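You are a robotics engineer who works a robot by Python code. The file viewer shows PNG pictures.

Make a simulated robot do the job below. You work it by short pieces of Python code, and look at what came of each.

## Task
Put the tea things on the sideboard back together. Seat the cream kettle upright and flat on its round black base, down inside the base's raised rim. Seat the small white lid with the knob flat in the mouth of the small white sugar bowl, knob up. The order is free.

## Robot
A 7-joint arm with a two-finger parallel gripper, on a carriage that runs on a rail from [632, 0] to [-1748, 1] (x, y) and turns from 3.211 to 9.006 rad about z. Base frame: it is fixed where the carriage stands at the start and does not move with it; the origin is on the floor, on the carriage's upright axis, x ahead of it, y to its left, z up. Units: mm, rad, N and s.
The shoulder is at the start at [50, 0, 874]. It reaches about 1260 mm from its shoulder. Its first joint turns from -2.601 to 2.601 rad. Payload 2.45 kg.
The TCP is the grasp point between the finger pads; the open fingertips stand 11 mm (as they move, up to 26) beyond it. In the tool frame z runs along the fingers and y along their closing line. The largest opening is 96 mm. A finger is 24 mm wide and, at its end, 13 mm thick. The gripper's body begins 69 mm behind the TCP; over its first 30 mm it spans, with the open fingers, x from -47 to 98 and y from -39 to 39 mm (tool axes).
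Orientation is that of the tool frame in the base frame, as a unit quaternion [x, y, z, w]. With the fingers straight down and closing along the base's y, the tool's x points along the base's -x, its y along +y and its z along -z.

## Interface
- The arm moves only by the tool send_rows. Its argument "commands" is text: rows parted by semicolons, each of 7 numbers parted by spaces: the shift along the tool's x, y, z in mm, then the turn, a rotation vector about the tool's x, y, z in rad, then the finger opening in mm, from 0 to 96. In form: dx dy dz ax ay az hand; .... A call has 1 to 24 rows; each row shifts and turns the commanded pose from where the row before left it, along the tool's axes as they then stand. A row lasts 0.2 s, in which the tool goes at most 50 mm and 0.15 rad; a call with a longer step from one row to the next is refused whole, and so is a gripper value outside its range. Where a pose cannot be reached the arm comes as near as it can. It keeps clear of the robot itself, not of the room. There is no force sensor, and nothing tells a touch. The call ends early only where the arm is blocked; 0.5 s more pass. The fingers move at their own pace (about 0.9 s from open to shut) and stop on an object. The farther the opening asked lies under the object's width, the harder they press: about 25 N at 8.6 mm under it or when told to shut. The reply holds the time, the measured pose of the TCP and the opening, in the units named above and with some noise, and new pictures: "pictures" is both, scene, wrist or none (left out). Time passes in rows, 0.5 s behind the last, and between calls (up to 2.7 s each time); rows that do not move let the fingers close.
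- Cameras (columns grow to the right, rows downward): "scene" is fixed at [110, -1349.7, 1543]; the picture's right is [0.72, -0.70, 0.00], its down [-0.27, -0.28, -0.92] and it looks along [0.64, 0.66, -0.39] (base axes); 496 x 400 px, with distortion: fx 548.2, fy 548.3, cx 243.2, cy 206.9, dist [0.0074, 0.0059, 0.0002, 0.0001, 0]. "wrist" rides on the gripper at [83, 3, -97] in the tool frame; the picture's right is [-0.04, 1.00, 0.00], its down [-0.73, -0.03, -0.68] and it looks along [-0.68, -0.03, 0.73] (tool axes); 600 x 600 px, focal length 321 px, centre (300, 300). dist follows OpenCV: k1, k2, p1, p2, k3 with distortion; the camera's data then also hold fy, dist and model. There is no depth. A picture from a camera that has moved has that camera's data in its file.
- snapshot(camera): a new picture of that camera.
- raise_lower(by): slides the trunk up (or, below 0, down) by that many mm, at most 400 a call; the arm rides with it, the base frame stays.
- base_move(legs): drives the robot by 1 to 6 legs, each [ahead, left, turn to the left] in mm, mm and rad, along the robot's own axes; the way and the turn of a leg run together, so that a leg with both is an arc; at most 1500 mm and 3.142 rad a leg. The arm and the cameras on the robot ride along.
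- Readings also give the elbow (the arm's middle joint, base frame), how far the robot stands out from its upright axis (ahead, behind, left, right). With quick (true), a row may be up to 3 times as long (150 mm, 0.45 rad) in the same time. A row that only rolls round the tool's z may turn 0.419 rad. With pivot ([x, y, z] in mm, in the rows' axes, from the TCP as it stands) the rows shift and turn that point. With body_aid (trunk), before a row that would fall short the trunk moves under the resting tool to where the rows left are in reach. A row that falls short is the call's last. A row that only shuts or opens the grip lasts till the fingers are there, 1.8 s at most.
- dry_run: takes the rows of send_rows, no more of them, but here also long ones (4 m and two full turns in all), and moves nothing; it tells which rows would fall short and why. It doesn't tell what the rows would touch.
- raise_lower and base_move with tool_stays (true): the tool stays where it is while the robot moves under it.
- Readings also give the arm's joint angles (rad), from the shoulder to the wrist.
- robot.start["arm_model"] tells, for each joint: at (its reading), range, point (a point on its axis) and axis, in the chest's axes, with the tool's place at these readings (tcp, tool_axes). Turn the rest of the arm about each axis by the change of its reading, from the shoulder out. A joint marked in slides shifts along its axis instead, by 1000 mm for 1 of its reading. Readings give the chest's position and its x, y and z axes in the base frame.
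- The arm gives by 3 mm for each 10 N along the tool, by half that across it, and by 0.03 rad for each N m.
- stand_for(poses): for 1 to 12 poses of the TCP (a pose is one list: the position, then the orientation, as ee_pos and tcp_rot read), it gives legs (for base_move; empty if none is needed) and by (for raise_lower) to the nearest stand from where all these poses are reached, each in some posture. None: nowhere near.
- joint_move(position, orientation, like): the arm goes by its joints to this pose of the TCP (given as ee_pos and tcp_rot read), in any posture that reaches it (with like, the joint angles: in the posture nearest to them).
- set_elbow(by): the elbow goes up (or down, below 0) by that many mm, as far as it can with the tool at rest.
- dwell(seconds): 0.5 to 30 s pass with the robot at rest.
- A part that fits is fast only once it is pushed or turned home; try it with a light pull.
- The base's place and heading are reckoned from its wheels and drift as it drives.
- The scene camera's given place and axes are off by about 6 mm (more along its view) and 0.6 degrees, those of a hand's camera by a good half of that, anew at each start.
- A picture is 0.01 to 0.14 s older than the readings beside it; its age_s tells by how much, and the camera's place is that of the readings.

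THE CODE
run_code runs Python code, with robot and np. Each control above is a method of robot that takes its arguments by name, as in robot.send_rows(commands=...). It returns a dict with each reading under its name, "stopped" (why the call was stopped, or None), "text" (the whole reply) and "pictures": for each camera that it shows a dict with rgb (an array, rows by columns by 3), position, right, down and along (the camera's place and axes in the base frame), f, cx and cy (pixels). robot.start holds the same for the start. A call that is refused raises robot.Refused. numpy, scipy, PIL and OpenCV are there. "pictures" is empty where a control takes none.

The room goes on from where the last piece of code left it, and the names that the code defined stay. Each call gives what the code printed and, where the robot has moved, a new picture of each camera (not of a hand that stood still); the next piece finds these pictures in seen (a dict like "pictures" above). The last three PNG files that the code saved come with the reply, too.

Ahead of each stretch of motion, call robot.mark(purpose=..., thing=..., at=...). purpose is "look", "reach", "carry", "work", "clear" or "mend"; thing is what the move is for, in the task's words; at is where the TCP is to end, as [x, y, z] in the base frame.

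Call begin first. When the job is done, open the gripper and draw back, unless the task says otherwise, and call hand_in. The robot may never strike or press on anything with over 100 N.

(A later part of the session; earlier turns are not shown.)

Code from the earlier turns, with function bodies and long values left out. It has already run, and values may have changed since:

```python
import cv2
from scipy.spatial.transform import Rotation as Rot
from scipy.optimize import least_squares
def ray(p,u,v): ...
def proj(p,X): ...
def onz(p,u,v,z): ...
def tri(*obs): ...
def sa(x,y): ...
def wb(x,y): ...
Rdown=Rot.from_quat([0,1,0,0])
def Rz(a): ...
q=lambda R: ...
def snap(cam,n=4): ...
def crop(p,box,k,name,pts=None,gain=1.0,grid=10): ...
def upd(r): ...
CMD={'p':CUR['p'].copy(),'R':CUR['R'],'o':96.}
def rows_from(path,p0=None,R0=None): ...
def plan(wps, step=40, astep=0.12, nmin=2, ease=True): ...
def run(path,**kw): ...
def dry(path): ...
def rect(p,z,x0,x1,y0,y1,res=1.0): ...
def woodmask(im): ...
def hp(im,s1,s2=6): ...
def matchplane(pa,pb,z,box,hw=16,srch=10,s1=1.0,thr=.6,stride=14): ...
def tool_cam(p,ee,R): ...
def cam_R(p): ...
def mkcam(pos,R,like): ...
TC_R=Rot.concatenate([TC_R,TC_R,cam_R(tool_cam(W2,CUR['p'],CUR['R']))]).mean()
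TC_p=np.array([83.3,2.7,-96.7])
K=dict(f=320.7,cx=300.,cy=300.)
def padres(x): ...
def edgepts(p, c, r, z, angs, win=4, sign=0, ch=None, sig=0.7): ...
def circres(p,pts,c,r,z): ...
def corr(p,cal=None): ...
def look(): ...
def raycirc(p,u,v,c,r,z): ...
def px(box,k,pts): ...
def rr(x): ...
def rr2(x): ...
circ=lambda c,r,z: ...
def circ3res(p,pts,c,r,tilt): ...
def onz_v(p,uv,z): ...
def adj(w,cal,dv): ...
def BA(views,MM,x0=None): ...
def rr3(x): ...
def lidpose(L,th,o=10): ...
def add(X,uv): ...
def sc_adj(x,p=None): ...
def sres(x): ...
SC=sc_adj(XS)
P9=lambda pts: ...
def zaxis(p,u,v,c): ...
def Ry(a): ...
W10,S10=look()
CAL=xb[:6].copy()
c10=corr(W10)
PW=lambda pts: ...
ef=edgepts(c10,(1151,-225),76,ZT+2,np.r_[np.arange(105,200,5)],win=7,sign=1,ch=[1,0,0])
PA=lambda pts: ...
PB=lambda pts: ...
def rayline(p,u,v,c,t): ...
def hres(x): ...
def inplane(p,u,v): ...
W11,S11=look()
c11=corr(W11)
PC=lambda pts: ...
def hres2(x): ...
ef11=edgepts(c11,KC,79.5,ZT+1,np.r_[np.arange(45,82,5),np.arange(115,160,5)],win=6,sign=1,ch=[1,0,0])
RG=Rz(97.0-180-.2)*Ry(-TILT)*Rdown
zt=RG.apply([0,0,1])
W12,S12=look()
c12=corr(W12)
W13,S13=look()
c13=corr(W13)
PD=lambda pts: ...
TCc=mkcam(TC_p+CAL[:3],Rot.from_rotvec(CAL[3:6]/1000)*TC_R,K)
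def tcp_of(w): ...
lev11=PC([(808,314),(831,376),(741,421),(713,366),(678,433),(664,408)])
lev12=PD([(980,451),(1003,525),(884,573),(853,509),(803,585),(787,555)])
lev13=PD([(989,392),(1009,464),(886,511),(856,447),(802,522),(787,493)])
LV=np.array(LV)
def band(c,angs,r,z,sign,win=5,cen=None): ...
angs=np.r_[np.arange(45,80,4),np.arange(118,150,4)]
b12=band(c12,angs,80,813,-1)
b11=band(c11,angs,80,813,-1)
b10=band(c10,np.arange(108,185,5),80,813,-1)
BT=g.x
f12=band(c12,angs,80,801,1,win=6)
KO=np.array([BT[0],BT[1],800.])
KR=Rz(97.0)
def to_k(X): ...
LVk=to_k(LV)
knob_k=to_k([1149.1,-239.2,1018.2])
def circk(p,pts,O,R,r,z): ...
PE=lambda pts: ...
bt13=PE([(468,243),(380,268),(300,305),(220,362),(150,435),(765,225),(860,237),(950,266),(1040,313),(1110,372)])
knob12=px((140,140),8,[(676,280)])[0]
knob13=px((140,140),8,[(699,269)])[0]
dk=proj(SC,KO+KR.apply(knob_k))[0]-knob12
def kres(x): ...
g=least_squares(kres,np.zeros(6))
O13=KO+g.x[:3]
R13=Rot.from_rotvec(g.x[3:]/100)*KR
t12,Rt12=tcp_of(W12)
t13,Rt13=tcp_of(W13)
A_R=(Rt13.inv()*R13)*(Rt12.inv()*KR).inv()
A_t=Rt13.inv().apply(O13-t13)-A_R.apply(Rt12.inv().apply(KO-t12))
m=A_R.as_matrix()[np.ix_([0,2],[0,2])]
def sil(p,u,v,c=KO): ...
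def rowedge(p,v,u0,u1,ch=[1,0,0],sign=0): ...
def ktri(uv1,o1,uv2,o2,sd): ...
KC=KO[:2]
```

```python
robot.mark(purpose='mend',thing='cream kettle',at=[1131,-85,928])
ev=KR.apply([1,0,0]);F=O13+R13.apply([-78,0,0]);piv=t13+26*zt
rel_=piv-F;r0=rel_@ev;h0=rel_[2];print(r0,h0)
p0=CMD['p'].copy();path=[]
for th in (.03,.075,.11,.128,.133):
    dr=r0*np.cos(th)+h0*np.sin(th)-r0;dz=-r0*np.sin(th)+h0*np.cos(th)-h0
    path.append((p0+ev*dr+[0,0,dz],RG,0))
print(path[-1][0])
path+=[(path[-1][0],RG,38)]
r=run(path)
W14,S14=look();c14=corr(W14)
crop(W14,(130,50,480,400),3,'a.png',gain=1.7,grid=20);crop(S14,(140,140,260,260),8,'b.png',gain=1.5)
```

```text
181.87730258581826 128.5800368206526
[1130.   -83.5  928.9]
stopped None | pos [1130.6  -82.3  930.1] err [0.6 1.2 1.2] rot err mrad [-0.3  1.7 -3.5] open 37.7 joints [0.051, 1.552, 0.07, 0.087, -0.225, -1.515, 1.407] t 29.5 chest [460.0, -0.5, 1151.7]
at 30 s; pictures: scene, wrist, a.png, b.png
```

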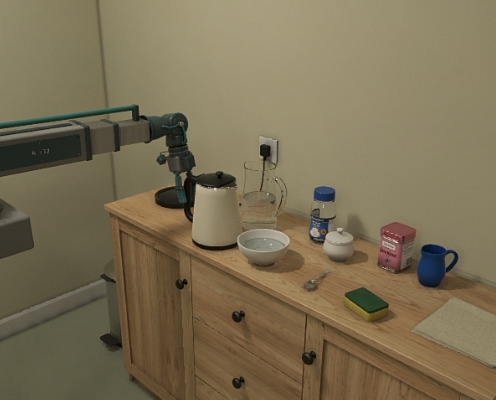

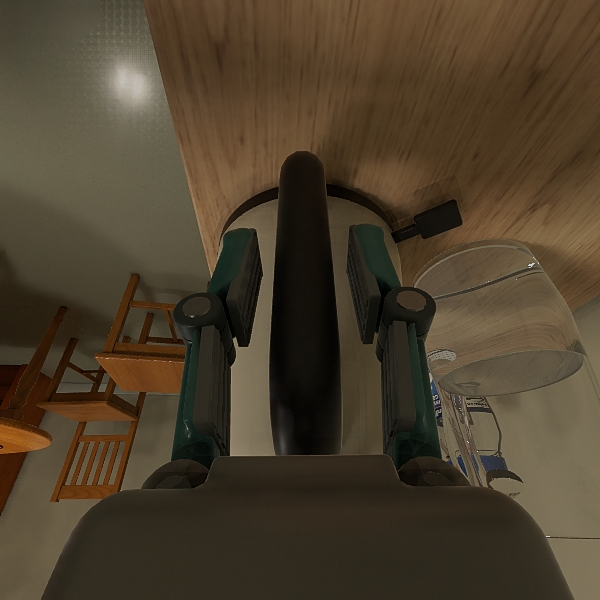

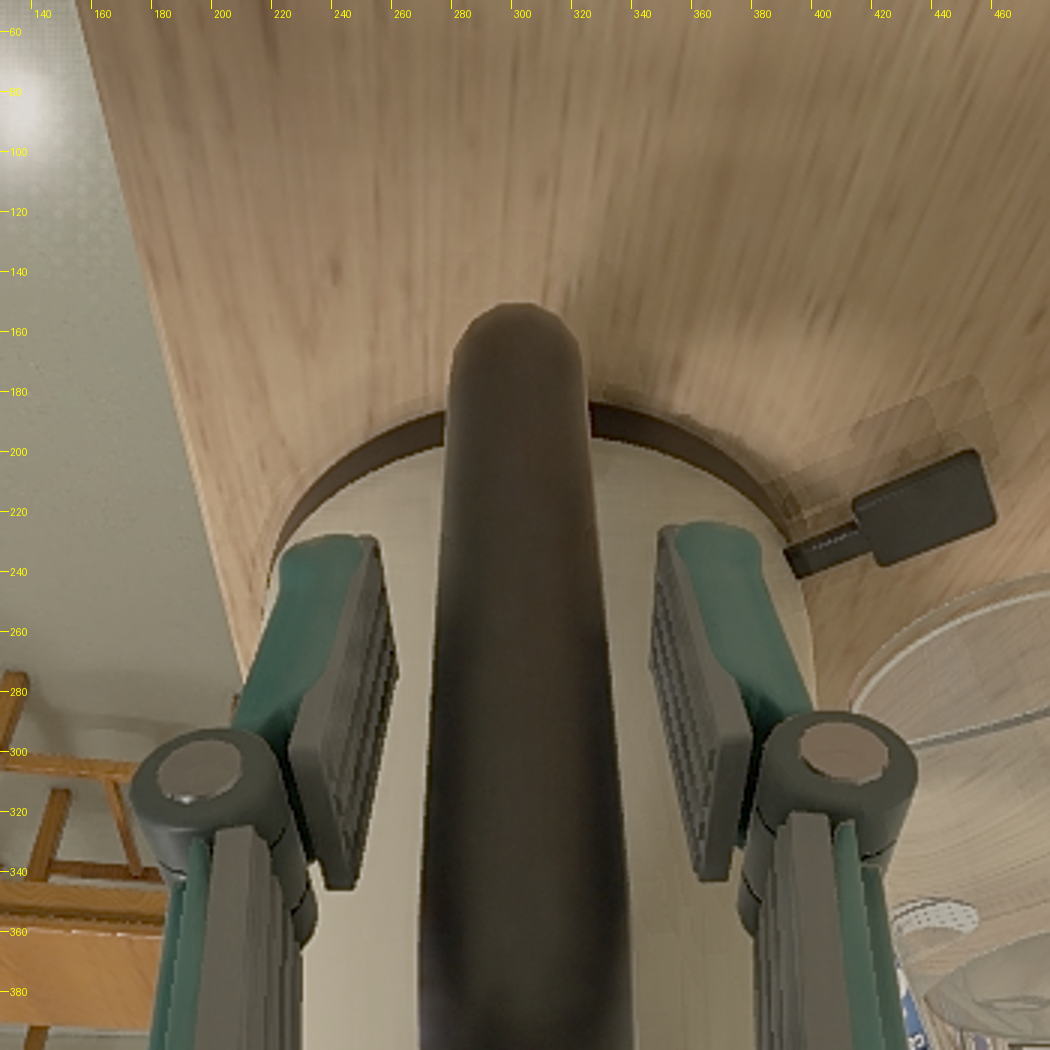

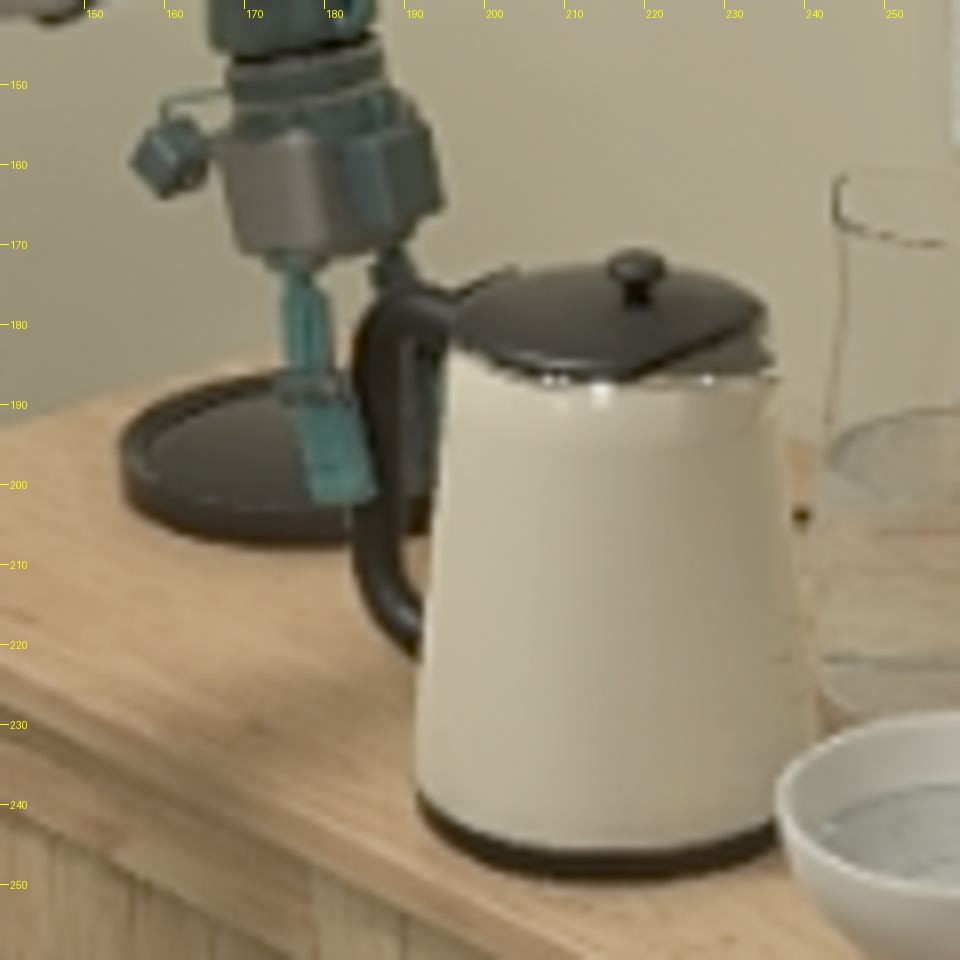

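```python
lev14=PD([(975,448),(998,521),(880,568),(850,504),(799,580),(783,550)])
b14=band(c14,angs,78.3,813.8,-1,cen=(1146,-207))
def kflat(x):
    O=KO+[x[0],x[1],0];R=Rz(x[2])*KR
    return np.r_[(proj(c14,O+R.apply(LVk))-lev14).ravel(),1.5*circk(c14,b14,O,R,BT[2],13.8)]
g=least_squares(kflat,[0,19,0]);print(g.x,np.round(g.fun,1))
O14=KO+[g.x[0],g.x[1],0];R14=Rz(g.x[2])*KR
t14,Rt14=tcp_of(W14);print(t14,CMD['p'],R14.inv().apply(t14-O14),'earlier',KR.inv().apply(t12-KO))
print('handle lateral',[R14.inv().apply(onz(c14,u,v,z)-O14) for u,v,z in ((302.3,200,885),(304,300,930),(305,350,952))])
```

```text
[-1.9 18.9 -0.5] [-0.2  0.1 -0.3  0.1 -0.2  0.1 -0.4  0.3  0.1 -0.2  0.1 -0.1  0.4  0.2  0.2  0.1 -0.2 -0.4 -0.2 -0.5 -0.5 -0.3 -0.3  0.  -0.   0.1  0.3  0.4  0.6]
[1130.7  -82.8  930.3] [1130.   -83.5  928.9] [124.7   0.8 130.3] earlier [124.1   0.2 128.1]
handle lateral [array([129.9,   0.7,  85. ]), array([117.9,   0.8, 130. ]), array([119.1,   0.7, 152. ])]
at 30 s; pictures: none, as the robot has not moved
```

```python
TILT2=15
RG2=Rz(96.5-180+.1)*Ry(-TILT2)*Rdown;zt2=RG2.apply([0,0,1])
offK=np.array([.8,.8,.6])
def kp(r_,z_): return O14+R14.apply([r_,.7,z_-800])-offK
robot.mark(purpose='reach',thing='cream kettle',at=list(map(float,kp(80.3,968.3))))
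path=plan([(kp(100,962),RG2,36),(kp(84,968.3),RG2,32)],step=22)+[(kp(80.3,968.3),RG2,32),(kp(80.3,968.3),RG2,0)]
r=run(path)
W15,S15=look();c15=corr(W15)
crop(W15,(130,50,480,460),3,'a.png',gain=1.7,grid=20);crop(S15,(140,130,260,260),8,'b.png',gain=1.5)
```

```text
stopped None | pos [1136.6 -126.7  968.3] err [1.6 1.  0.6] rot err mrad [1.7 3.  4.3] open 22.3 joints [0.11, 1.613, 0.073, 0.091, -0.253, -1.553, 1.335] t 31.6 chest [460.1, -0.4, 1151.6]
at 32 s; pictures: scene, wrist, a.png, b.png
```

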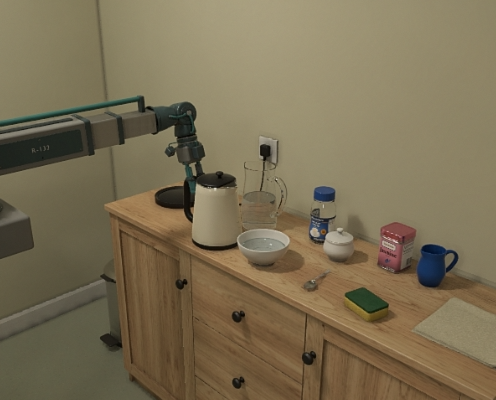

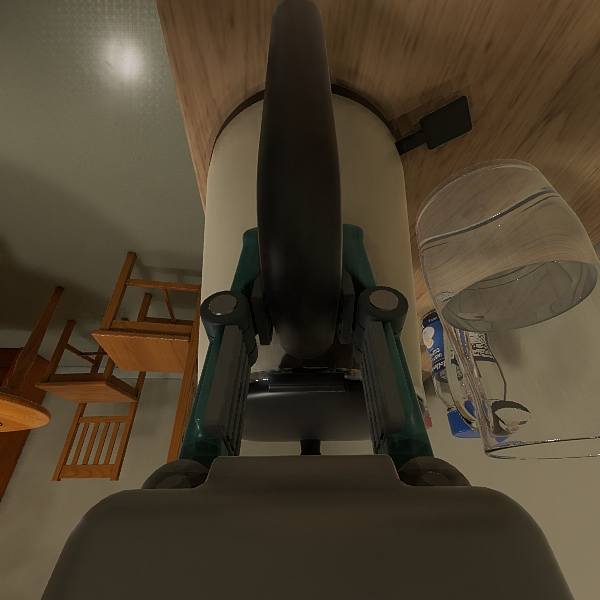

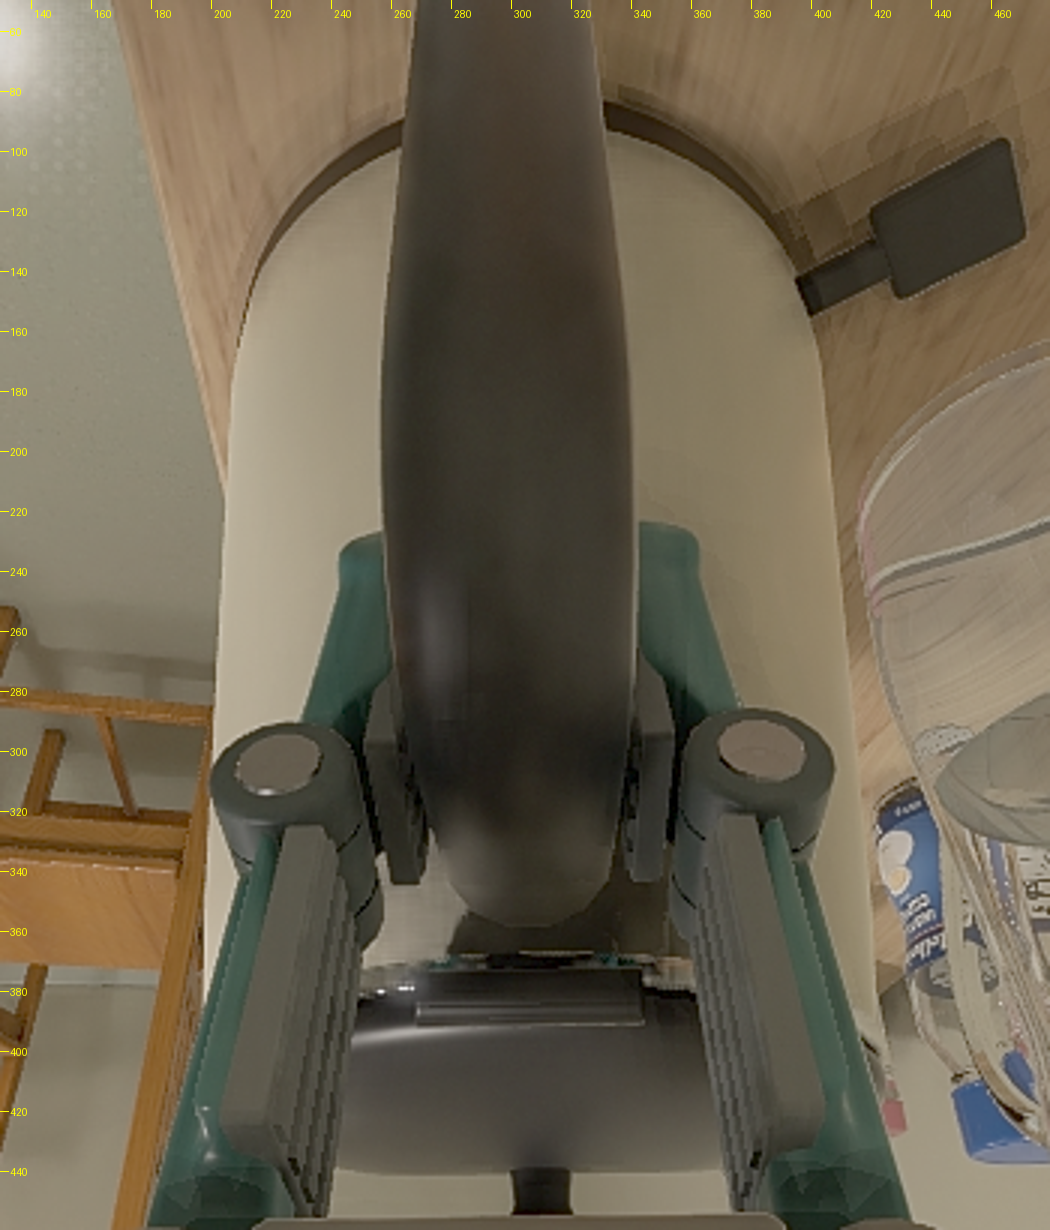

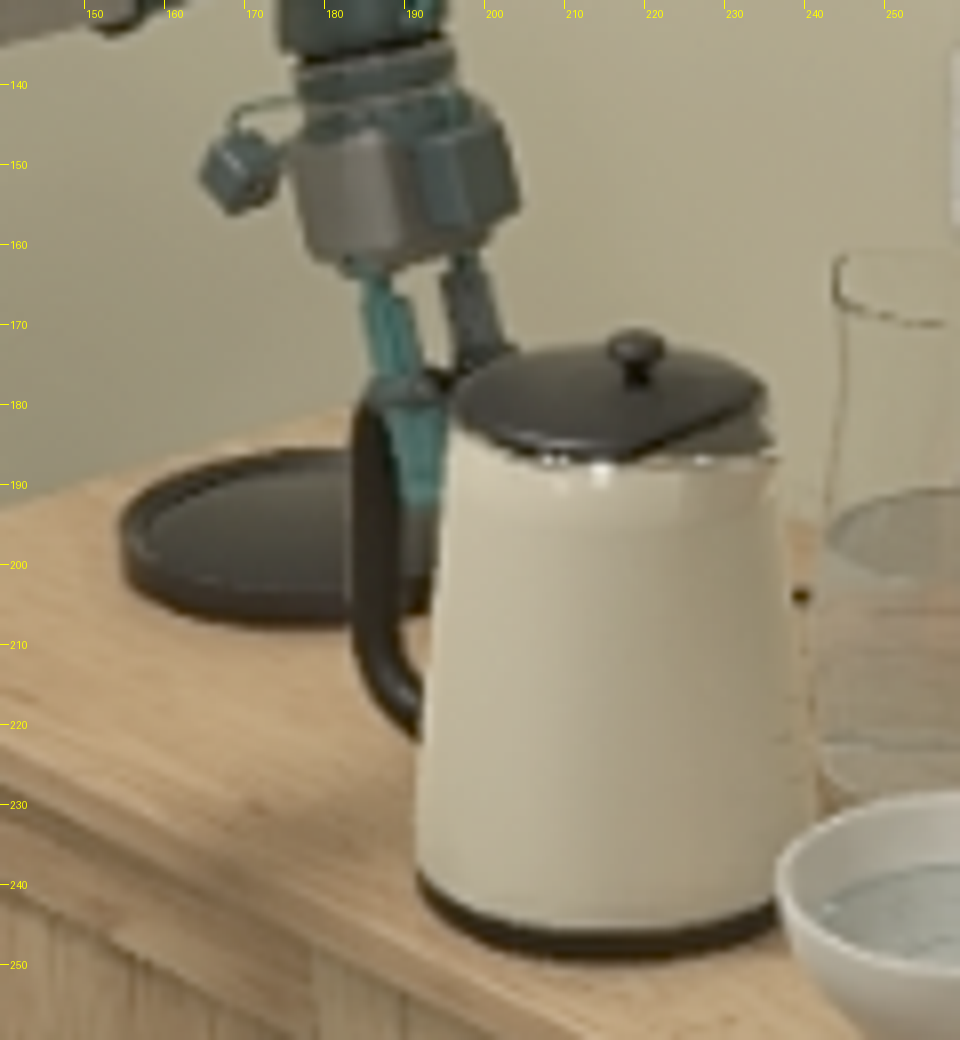

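```python
robot.mark(purpose='carry',thing='cream kettle',at=[1266,215,982])
p0=CMD['p'].copy()
path=[(p0+d,RG2,0) for d in ([0,0,4],[0,1,12],[1,4,22],[2,8,28])]
r=run(path)
W16,S16=look();c16=corr(W16)
crop(W16,(130,50,480,460),3,'a.png',gain=1.7,grid=20);crop(S16,(140,130,260,260),8,'b.png',gain=1.5)
```

```text
stopped None | pos [1136.6 -119.   995.9] err [-0.4  0.7  0.2] rot err mrad [3.2 1.3 1.7] open 22.3 joints [0.099, 1.656, 0.073, 0.091, -0.251, -1.597, 1.339] t 33.6 chest [460.1, -1.6, 1152.6]
at 34 s; pictures: scene, wrist, a.png, b.png
```

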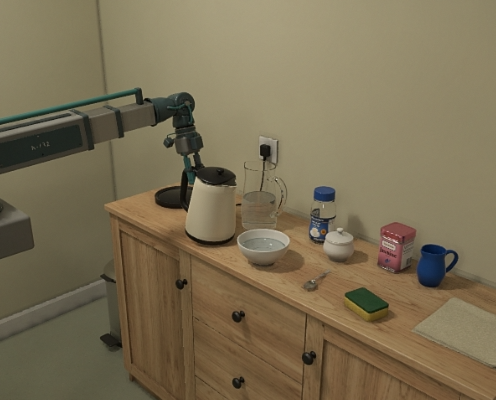

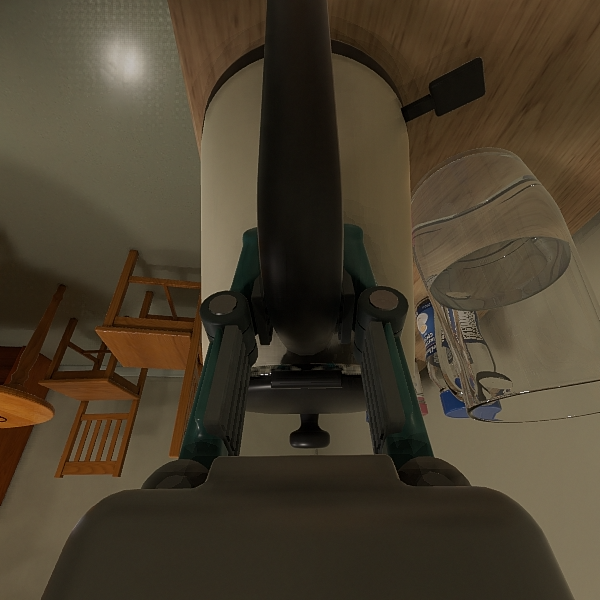

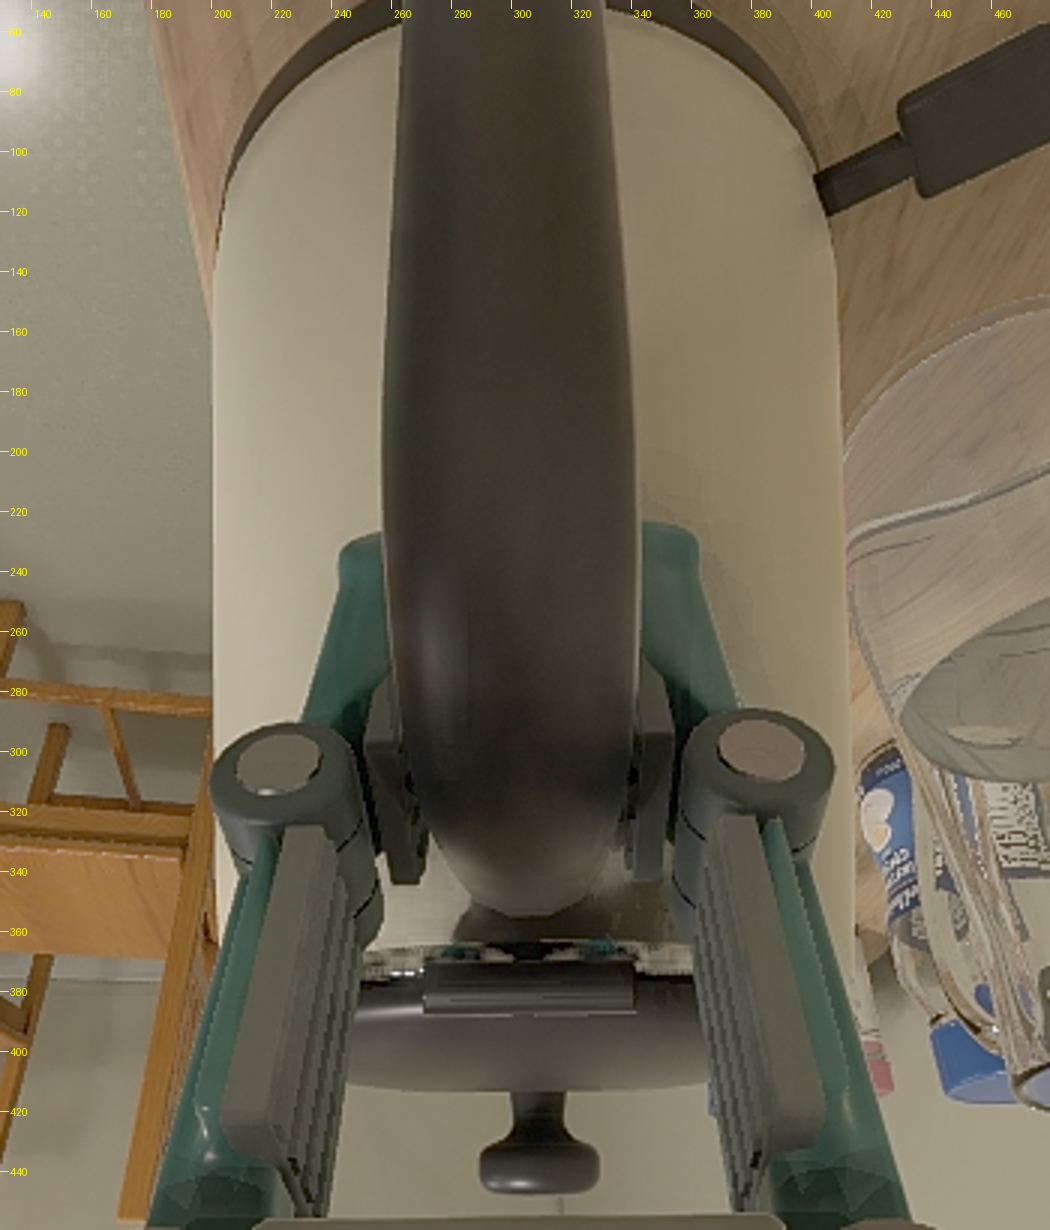

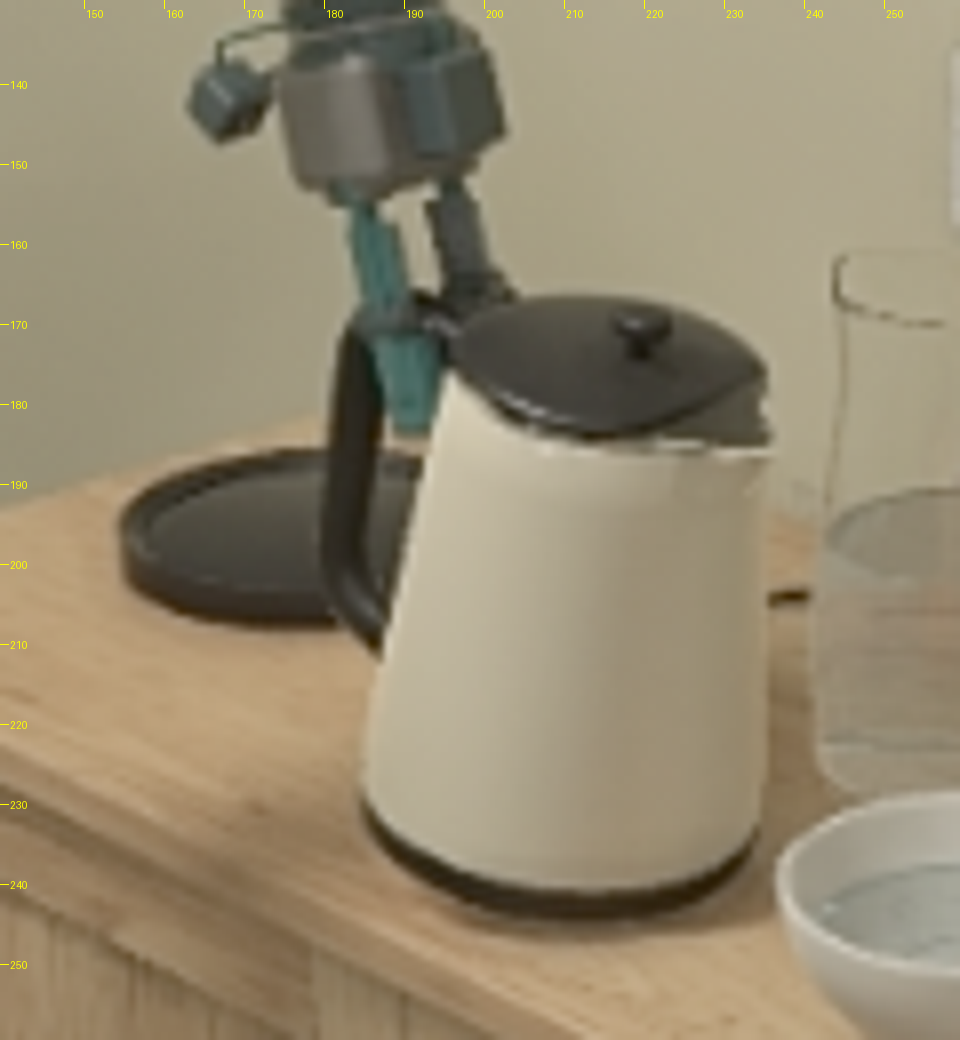

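```python
crop(W16,(190,20,500,150),4,'a.png',gain=1.7);crop(W15,(190,60,500,190),4,'b.png',gain=1.7)
lev15=PD([(1008,137),(1027,238),(897,301),(868,208),(812,317),(794,281)])
hin15=PD([(416,1023),(644,1023)]);hin16=PD([(423,1011),(634,1008)])
b15=band(c15,angs[1:-1],78.3,813.8,-1,cen=O14[:2])
def kflat(x):
    O=KO+[x[0],x[1],0];R=Rz(x[2])*KR
    return np.r_[(proj(c15,O+R.apply(LVk))-lev15).ravel(),1.5*circk(c15,b15,O,R,BT[2],13.8)]
g=least_squares(kflat,[0,19,0],loss='soft_l1');print(g.x,np.round(g.fun,1))
O15=KO+[g.x[0],g.x[1],0];R15=Rz(g.x[2])*KR
t15,Rt15=tcp_of(W15);print('TCP in kettle',R15.inv().apply(t15-O15))
```

```text
[-0.9 18.9 -1.4] [-0.3  1.3  0.1 -1.2  0.4 -0.7  0.1  3.4 -0.  -0.6  0.6 -0.4  0.6  0.4  0.3  0.3 -0.  -0.2  0.  -0.3 -0.3 -0.4 -0.1 -0.1  0.   0.2  0.4]
TCP in kettle [ 80.5   1.7 169.8]
at 34 s; pictures: a.png, b.png
```

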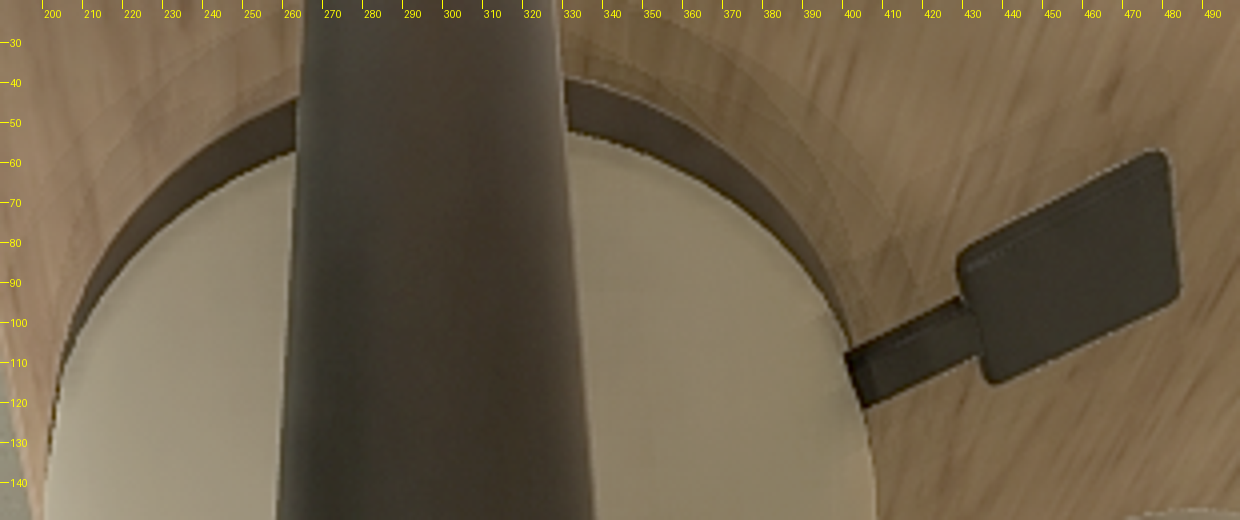

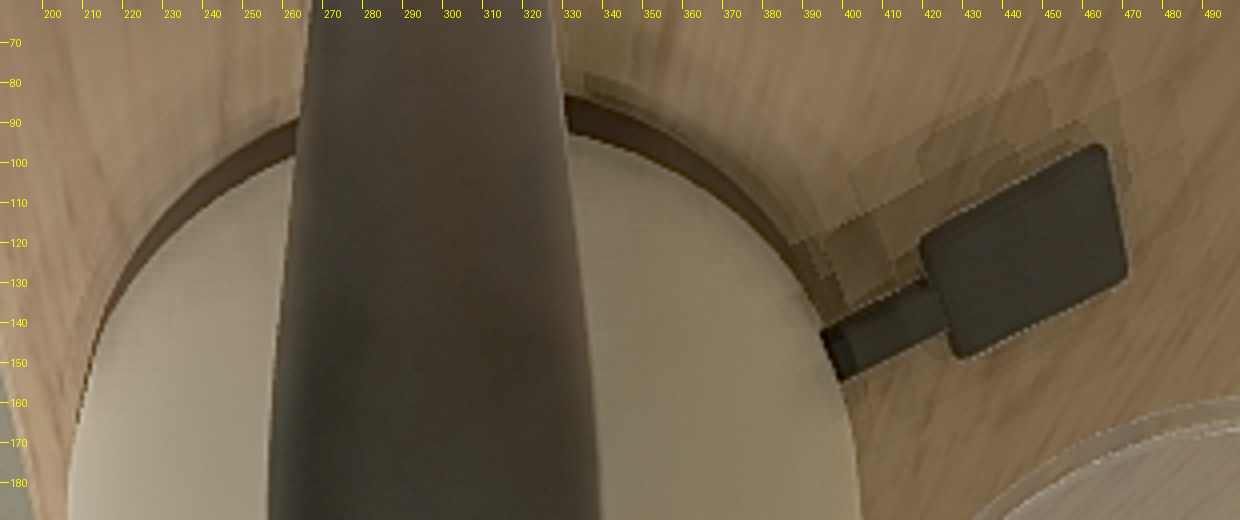

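```python
PF=lambda pts: px((190,20),4,pts);PG_=lambda pts: px((190,60),4,pts)
lev16=PF([(1165,147),(1182,297),(990,386),(955,258),(864,409),(844,353)])
lev15=PG_([(1104,141),(1130,277),(958,361),(918,237),(843,382),(819,332)])
bt16=PF([(295,150),(230,183),(170,230),(120,284),(570,130),(640,153),(710,193),(770,247),(815,310)])
def onplane_k(c,uv,O,R,zk):
    n=R.apply([0,0,1]);o,d=ray(c,*uv);X=o+d*((O+n*zk-o)@n)/(d@n);return R.inv().apply(X-O)
# hinge corners from the views 11 and 15
hin11=PC([(393,912),(533,911)])
c15k=dict(c15);c15k=mkcam(KO+KR.apply(R15.inv().apply(c15['position']-O15)),KR*R15.inv()*cam_R(c15),c15)
HN=np.array([to_k(tri((c11,*a_),(c15k,*b_))[0]) for a_,b_ in zip(hin11,hin15)]);print(HN)
knob16w=PD([(539,1168)])[0];knob16s=px((140,130),8,[(642,327)])[0]
def kres(x):
    O=KO+x[:3];R=Rot.from_rotvec(x[3:]/100)*KR
    return np.r_[(proj(c16,O+R.apply(LVk))-lev16).ravel(),1.5*circk(c16,bt16,O,R,BT[2],13.8),2*(proj(SC,O+R.apply(knob_k))[0]-dk-knob16s),proj(c16,O+R.apply(knob_k))[0]-knob16w,.5*(proj(c16,O+R.apply(HN))-hin16).ravel()]
g=least_squares(kres,[0,50,15,17,0,0],loss='soft_l1');print(g.x,np.round(g.fun,1))
O16=KO+g.x[:3];R16=Rot.from_rotvec(g.x[3:]/100)*KR
print('far foot',O16+R16.apply([-78,0,0]),'near foot',O16+R16.apply([78,0,0]))
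t16,Rt16=tcp_of(W16)
A_R=(Rt16.inv()*R16)*(Rt15.inv()*R15).inv();A_t=Rt16.inv().apply(O16-t16)-A_R.apply(Rt15.inv().apply(O15-t15))
print('rot in tool',A_R.as_rotvec()*100,A_t)
m=A_R.as_matrix()[np.ix_([0,2],[0,2])];print('pivot x,z in tool',np.linalg.solve(np.eye(2)-m,A_t[[0,2]]))
for nm,(t,Rt,O,R) in dict(before=(t15,Rt15,O15,R15),after=(t16,Rt16,O16,R16)).items():
    print(nm,[R.inv().apply(t+Rt.apply(v)-O) for v in ([-12,12,25.6],[12,12,25.6],[-12,12,-17],[12,12,-17])])
print(t15,t16,(Rt15*RG2.inv()).as_rotvec()*1000,(Rt16*RG2.inv()).as_rotvec()*1000)
```

```text
[[ 75.5  13.3 205.8]
 [ 69.7 -12.5 204.1]]
[-3.6 51.2 15.3 14.2  1.2 -1.9] [-1.1  0.4 -0.2 -1.7 -0.  -0.3 -0.7  1.9  0.5 -0.1  0.2  0.7  0.5  0.3 -0.2 -0.2  0.3  0.1 -0.6 -1.4 -2.1 -1.9 -2.  -0.1 -4.4 -0.6  1.4  0.7  0.2]
far foot [1151.9 -251.1  804.2] near foot [1136.   -97.5  826.3]
rot in tool [-0.7 14.  -0.7] [-0.  -0.7  1. ]
pivot x,z in tool [7.3 0.6]
before [array([ 62.5, -10.6, 148.2]), array([ 85.7, -10.1, 142. ]), array([ 73.5, -10.4, 189.4]), array([ 96.7,  -9.9, 183.1])]
after [array([ 60. , -11.2, 151.8]), array([ 82.1, -10.8, 142.5]), array([ 76.6, -11.1, 191. ]), array([ 98.7, -10.8, 181.7])]
[1137.1 -126.7  969.8] [1136.5 -118.9  995.8] [0.  0.9 3.7] [ 2.8 -0.5  0.2]
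at 34 s; pictures: none, as the robot has not moved
```

```python
def edge3(p,O,R,r,zk,angs,win=3,sign=0,ch=[1,0,0],sig=.6):
    from scipy.ndimage import map_coordinates
    g_=cv2.GaussianBlur(p['rgb'].astype(np.float32)@np.array(ch,np.float32),(0,0),sig);out=[]
    for a in np.radians(angs):
        P=lambda a,rr: proj(p,O+R.apply([rr*np.cos(a),rr*np.sin(a),zk]))[0]
        u=P(a,r);t=P(a+.01,r)-u;n=np.array([t[1],-t[0]]);n/=np.linalg.norm(n)
        if n@(P(a,r+1)-u)<0:n=-n
        ss=np.arange(-win,win+.01,.05);q_=u+ss[:,None]*n
        d=np.gradient(map_coordinates(g_,[q_[:,1],q_[:,0]],order=3,prefilter=False));k=np.argmax(np.abs(d) if sign==0 else sign*d)
        if 0<k<len(ss)-1: out.append(q_[k])
    return np.array(out)
def sc(Sx): d=dict(SC);d['rgb']=Sx['rgb'];return d
sa_=np.arange(70,190,8)
e15=edge3(sc(S15),O15,R15,78.3,13.8,sa_[:-3],sign=-1);print(np.round(circk(SC,e15,O15,R15,78.3,13.8),1))
e16=edge3(sc(S16),O16,R16,78.3,13.8,sa_,sign=-1);print(np.round(circk(SC,e16,O16,R16,78.3,13.8),1))
# knob re-triangulated with the flat views
kn15s=px((140,130),8,[(636,347)])[0]
print(proj(SC,O15+R15.apply(knob_k))[0]-dk-kn15s)
bias=np.polyfit(np.arange(len(e15)),circk(SC,e15,O15,R15,78.3,13.8),1);print(bias)
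bt16=np.vstack([edge3(c16,O16,R16,78.3,13.8,np.r_[np.arange(-52,-22,4),np.arange(24,60,4)],win=5,sign=-1)])
def kres(x,w=1):
    O=KO+x[:3];R=Rot.from_rotvec(x[3:]/100)*KR
    return np.r_[.7*(proj(c16,O+R.apply(LVk))-lev16).ravel(),1.5*circk(c16,bt16,O,R,BT[2],13.8),3*(proj(SC,O+R.apply(knob_k))[0]-dk-knob16s),proj(c16,O+R.apply(knob_k))[0]-knob16w,.7*(circk(SC,e16,O,R,78.3,13.8)-np.polyval(bias,np.minimum(np.arange(len(e16)),11)))]
g=least_squares(kres,[0,50,15,17,0,0]);print(g.x,np.round(g.fun,1))
O16=KO+g.x[:3];R16=Rot.from_rotvec(g.x[3:]/100)*KR
print('far foot',O16+R16.apply([-78,0,0]),'near foot',O16+R16.apply([78,0,0]))
A_R=(Rt16.inv()*R16)*(Rt15.inv()*R15).inv();A_t=Rt16.inv().apply(O16-t16)-A_R.apply(Rt15.inv().apply(O15-t15))
print('rot in tool',A_R.as_rotvec()*100,A_t)
m=A_R.as_matrix()[np.ix_([0,2],[0,2])];print('pivot x,z in tool',np.linalg.solve(np.eye(2)-m,A_t[[0,2]]))
for nm,(t,Rt,O,R) in dict(before=(t15,Rt15,O15,R15),after=(t16,Rt16,O16,R16)).items():
    print(nm,[R.inv().apply(t+Rt.apply(v)-O) for v in ([-12,12,25.6],[12,12,25.6],[-12,12,-17],[12,12,-17])])
crop(S16,(175,215,250,255),16,'a.png',gain=1.3,pts=e16);crop(S15,(175,215,250,255),16,'b.png',gain=1.3,pts=e15);crop(S13,(175,215,250,255),16,'c.png',gain=1.3)
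```

```text
[-3.5 -3.7 -3.9 -4.3 -4.6 -4.9 -5.7 -7.2 -7.2 -5.8 -4.7 -4.5]
[-4.7 -4.8 -5.2 -5.8 -5.2 -5.1 -5.  -4.2 -5.1 -3.6 -4.1 -2.1 -2.  -0.7 -0.4]
[0.3 0.2]
[-0.2 -3.9]
[-4.3 53.1 16.  17.8  1.7 -1.5] [ 0.2  0.3  0.6 -1.1  0.3 -0.3 -0.1  1.3  0.4 -0.2  0.2  0.3  0.5  0.4  0.5  0.5  0.4  0.3  0.3  0.2  0.2  0.2  0.2  0.3  0.3  0.2  0.2  0.4  0.3
  1.6 -0.7 -0.2 -4.5 -0.5 -0.3 -0.4 -0.8 -0.4 -0.5 -0.5 -0.1 -0.7  0.3  0.2  1.7  2.   3.1  3.6]
far foot [1151.5 -248.6  802.1] near foot [1135.   -96.   829.9]
rot in tool [-0.7 17.6 -1.1] [-5.2 -1.3 -0.4]
pivot x,z in tool [-4.6 29. ]
before [array([ 62.5, -10.6, 148.2]), array([ 85.7, -10.1, 142. ]), array([ 73.5, -10.4, 189.4]), array([ 96.7,  -9.9, 183.1])]
after [array([ 63.4, -11.6, 149.2]), array([ 85.1, -11.4, 139. ]), array([ 81.5, -11.6, 187.8]), array([103.2, -11.4, 177.6])]
at 34 s; pictures: a.png, b.png, c.png
```

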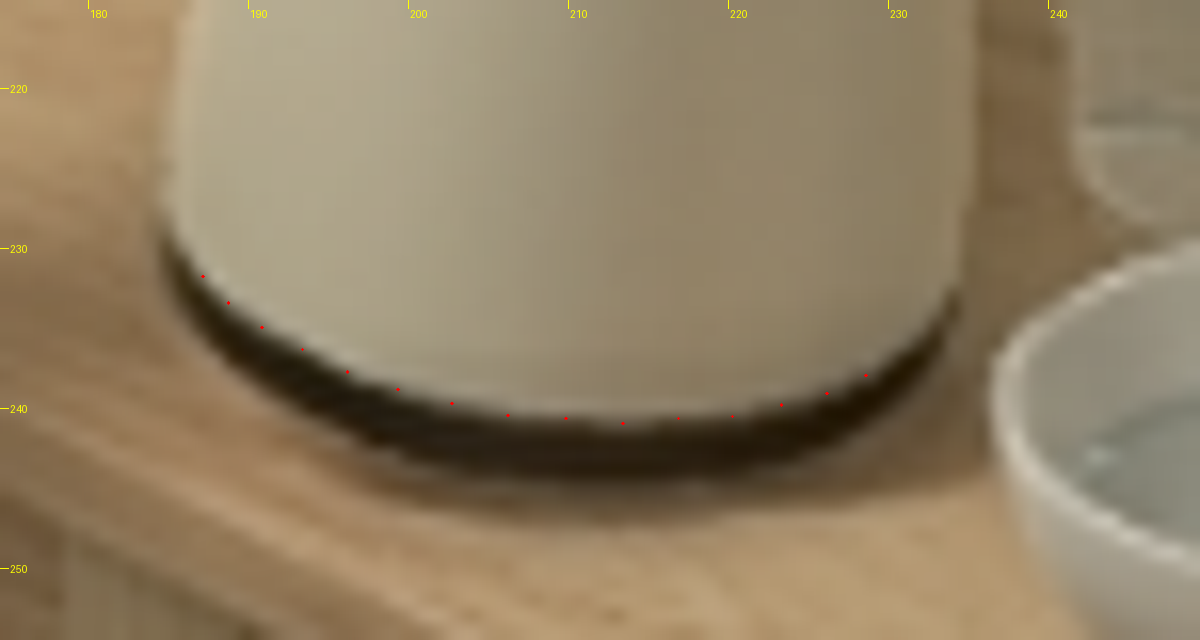

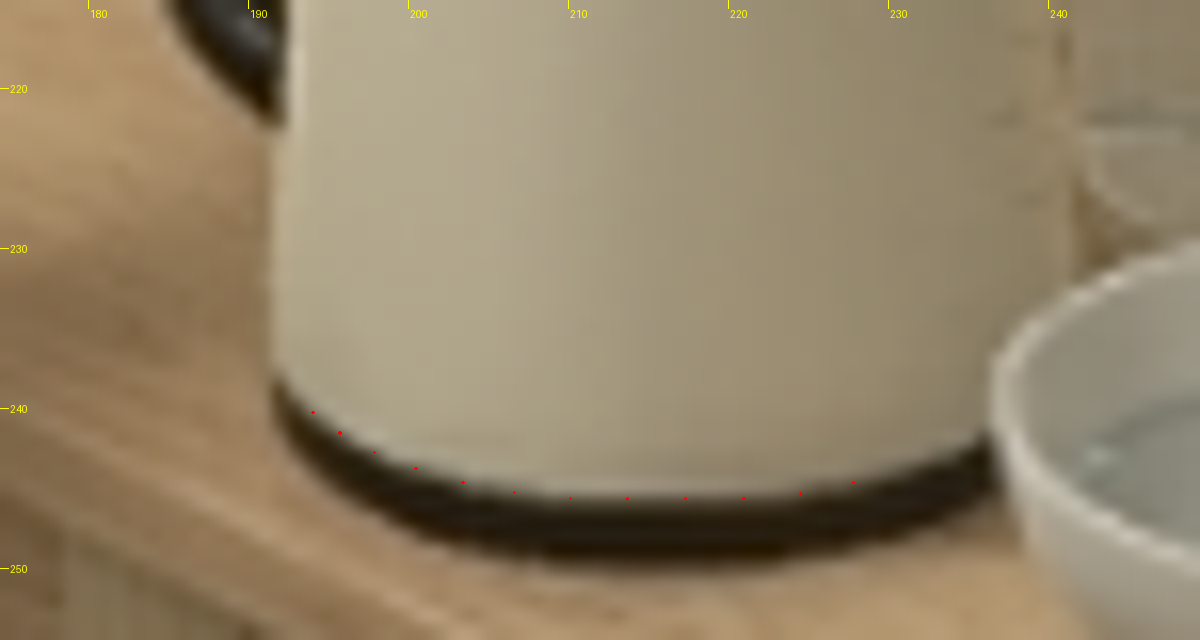

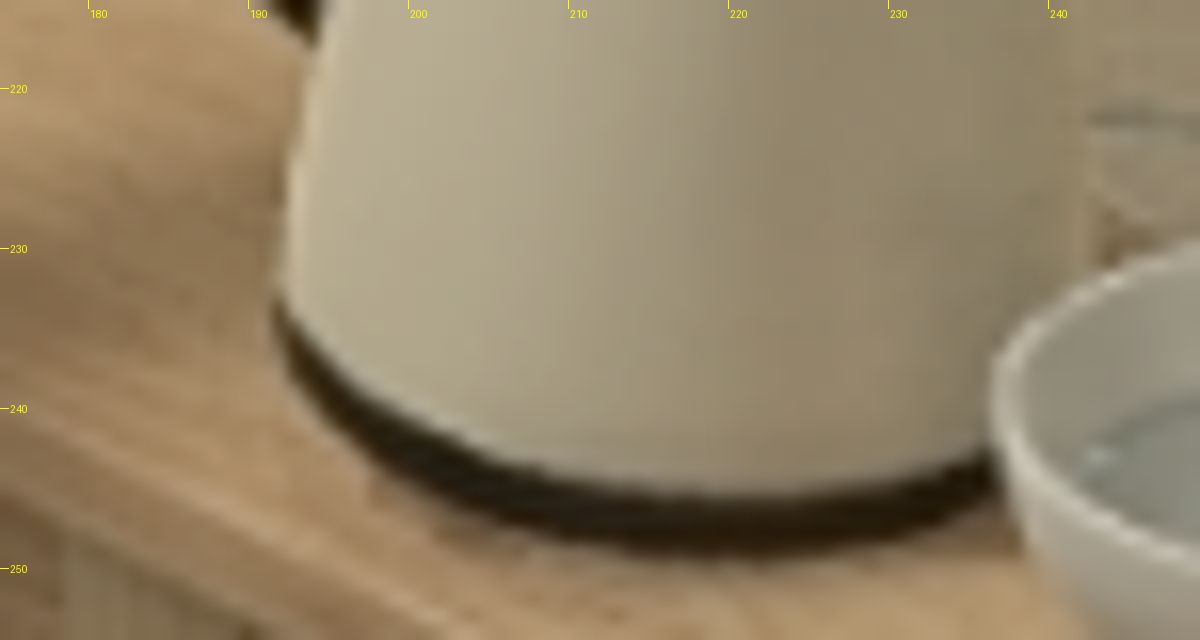

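```python
W16b=snap('wrist',3);print('change since',np.abs(W16b['rgb'].astype(float)-W16['rgb']).mean())
crop(W15,(240,320,370,460),8,'a.png',gain=2.2);crop(W16,(240,320,370,460),8,'b.png',gain=2.2);crop(W11,(255,310,355,435),9,'c.png',gain=2.2)
```

```text
change since 0.5125046296296296
at 34 s; pictures: a.png, b.png, c.png
```

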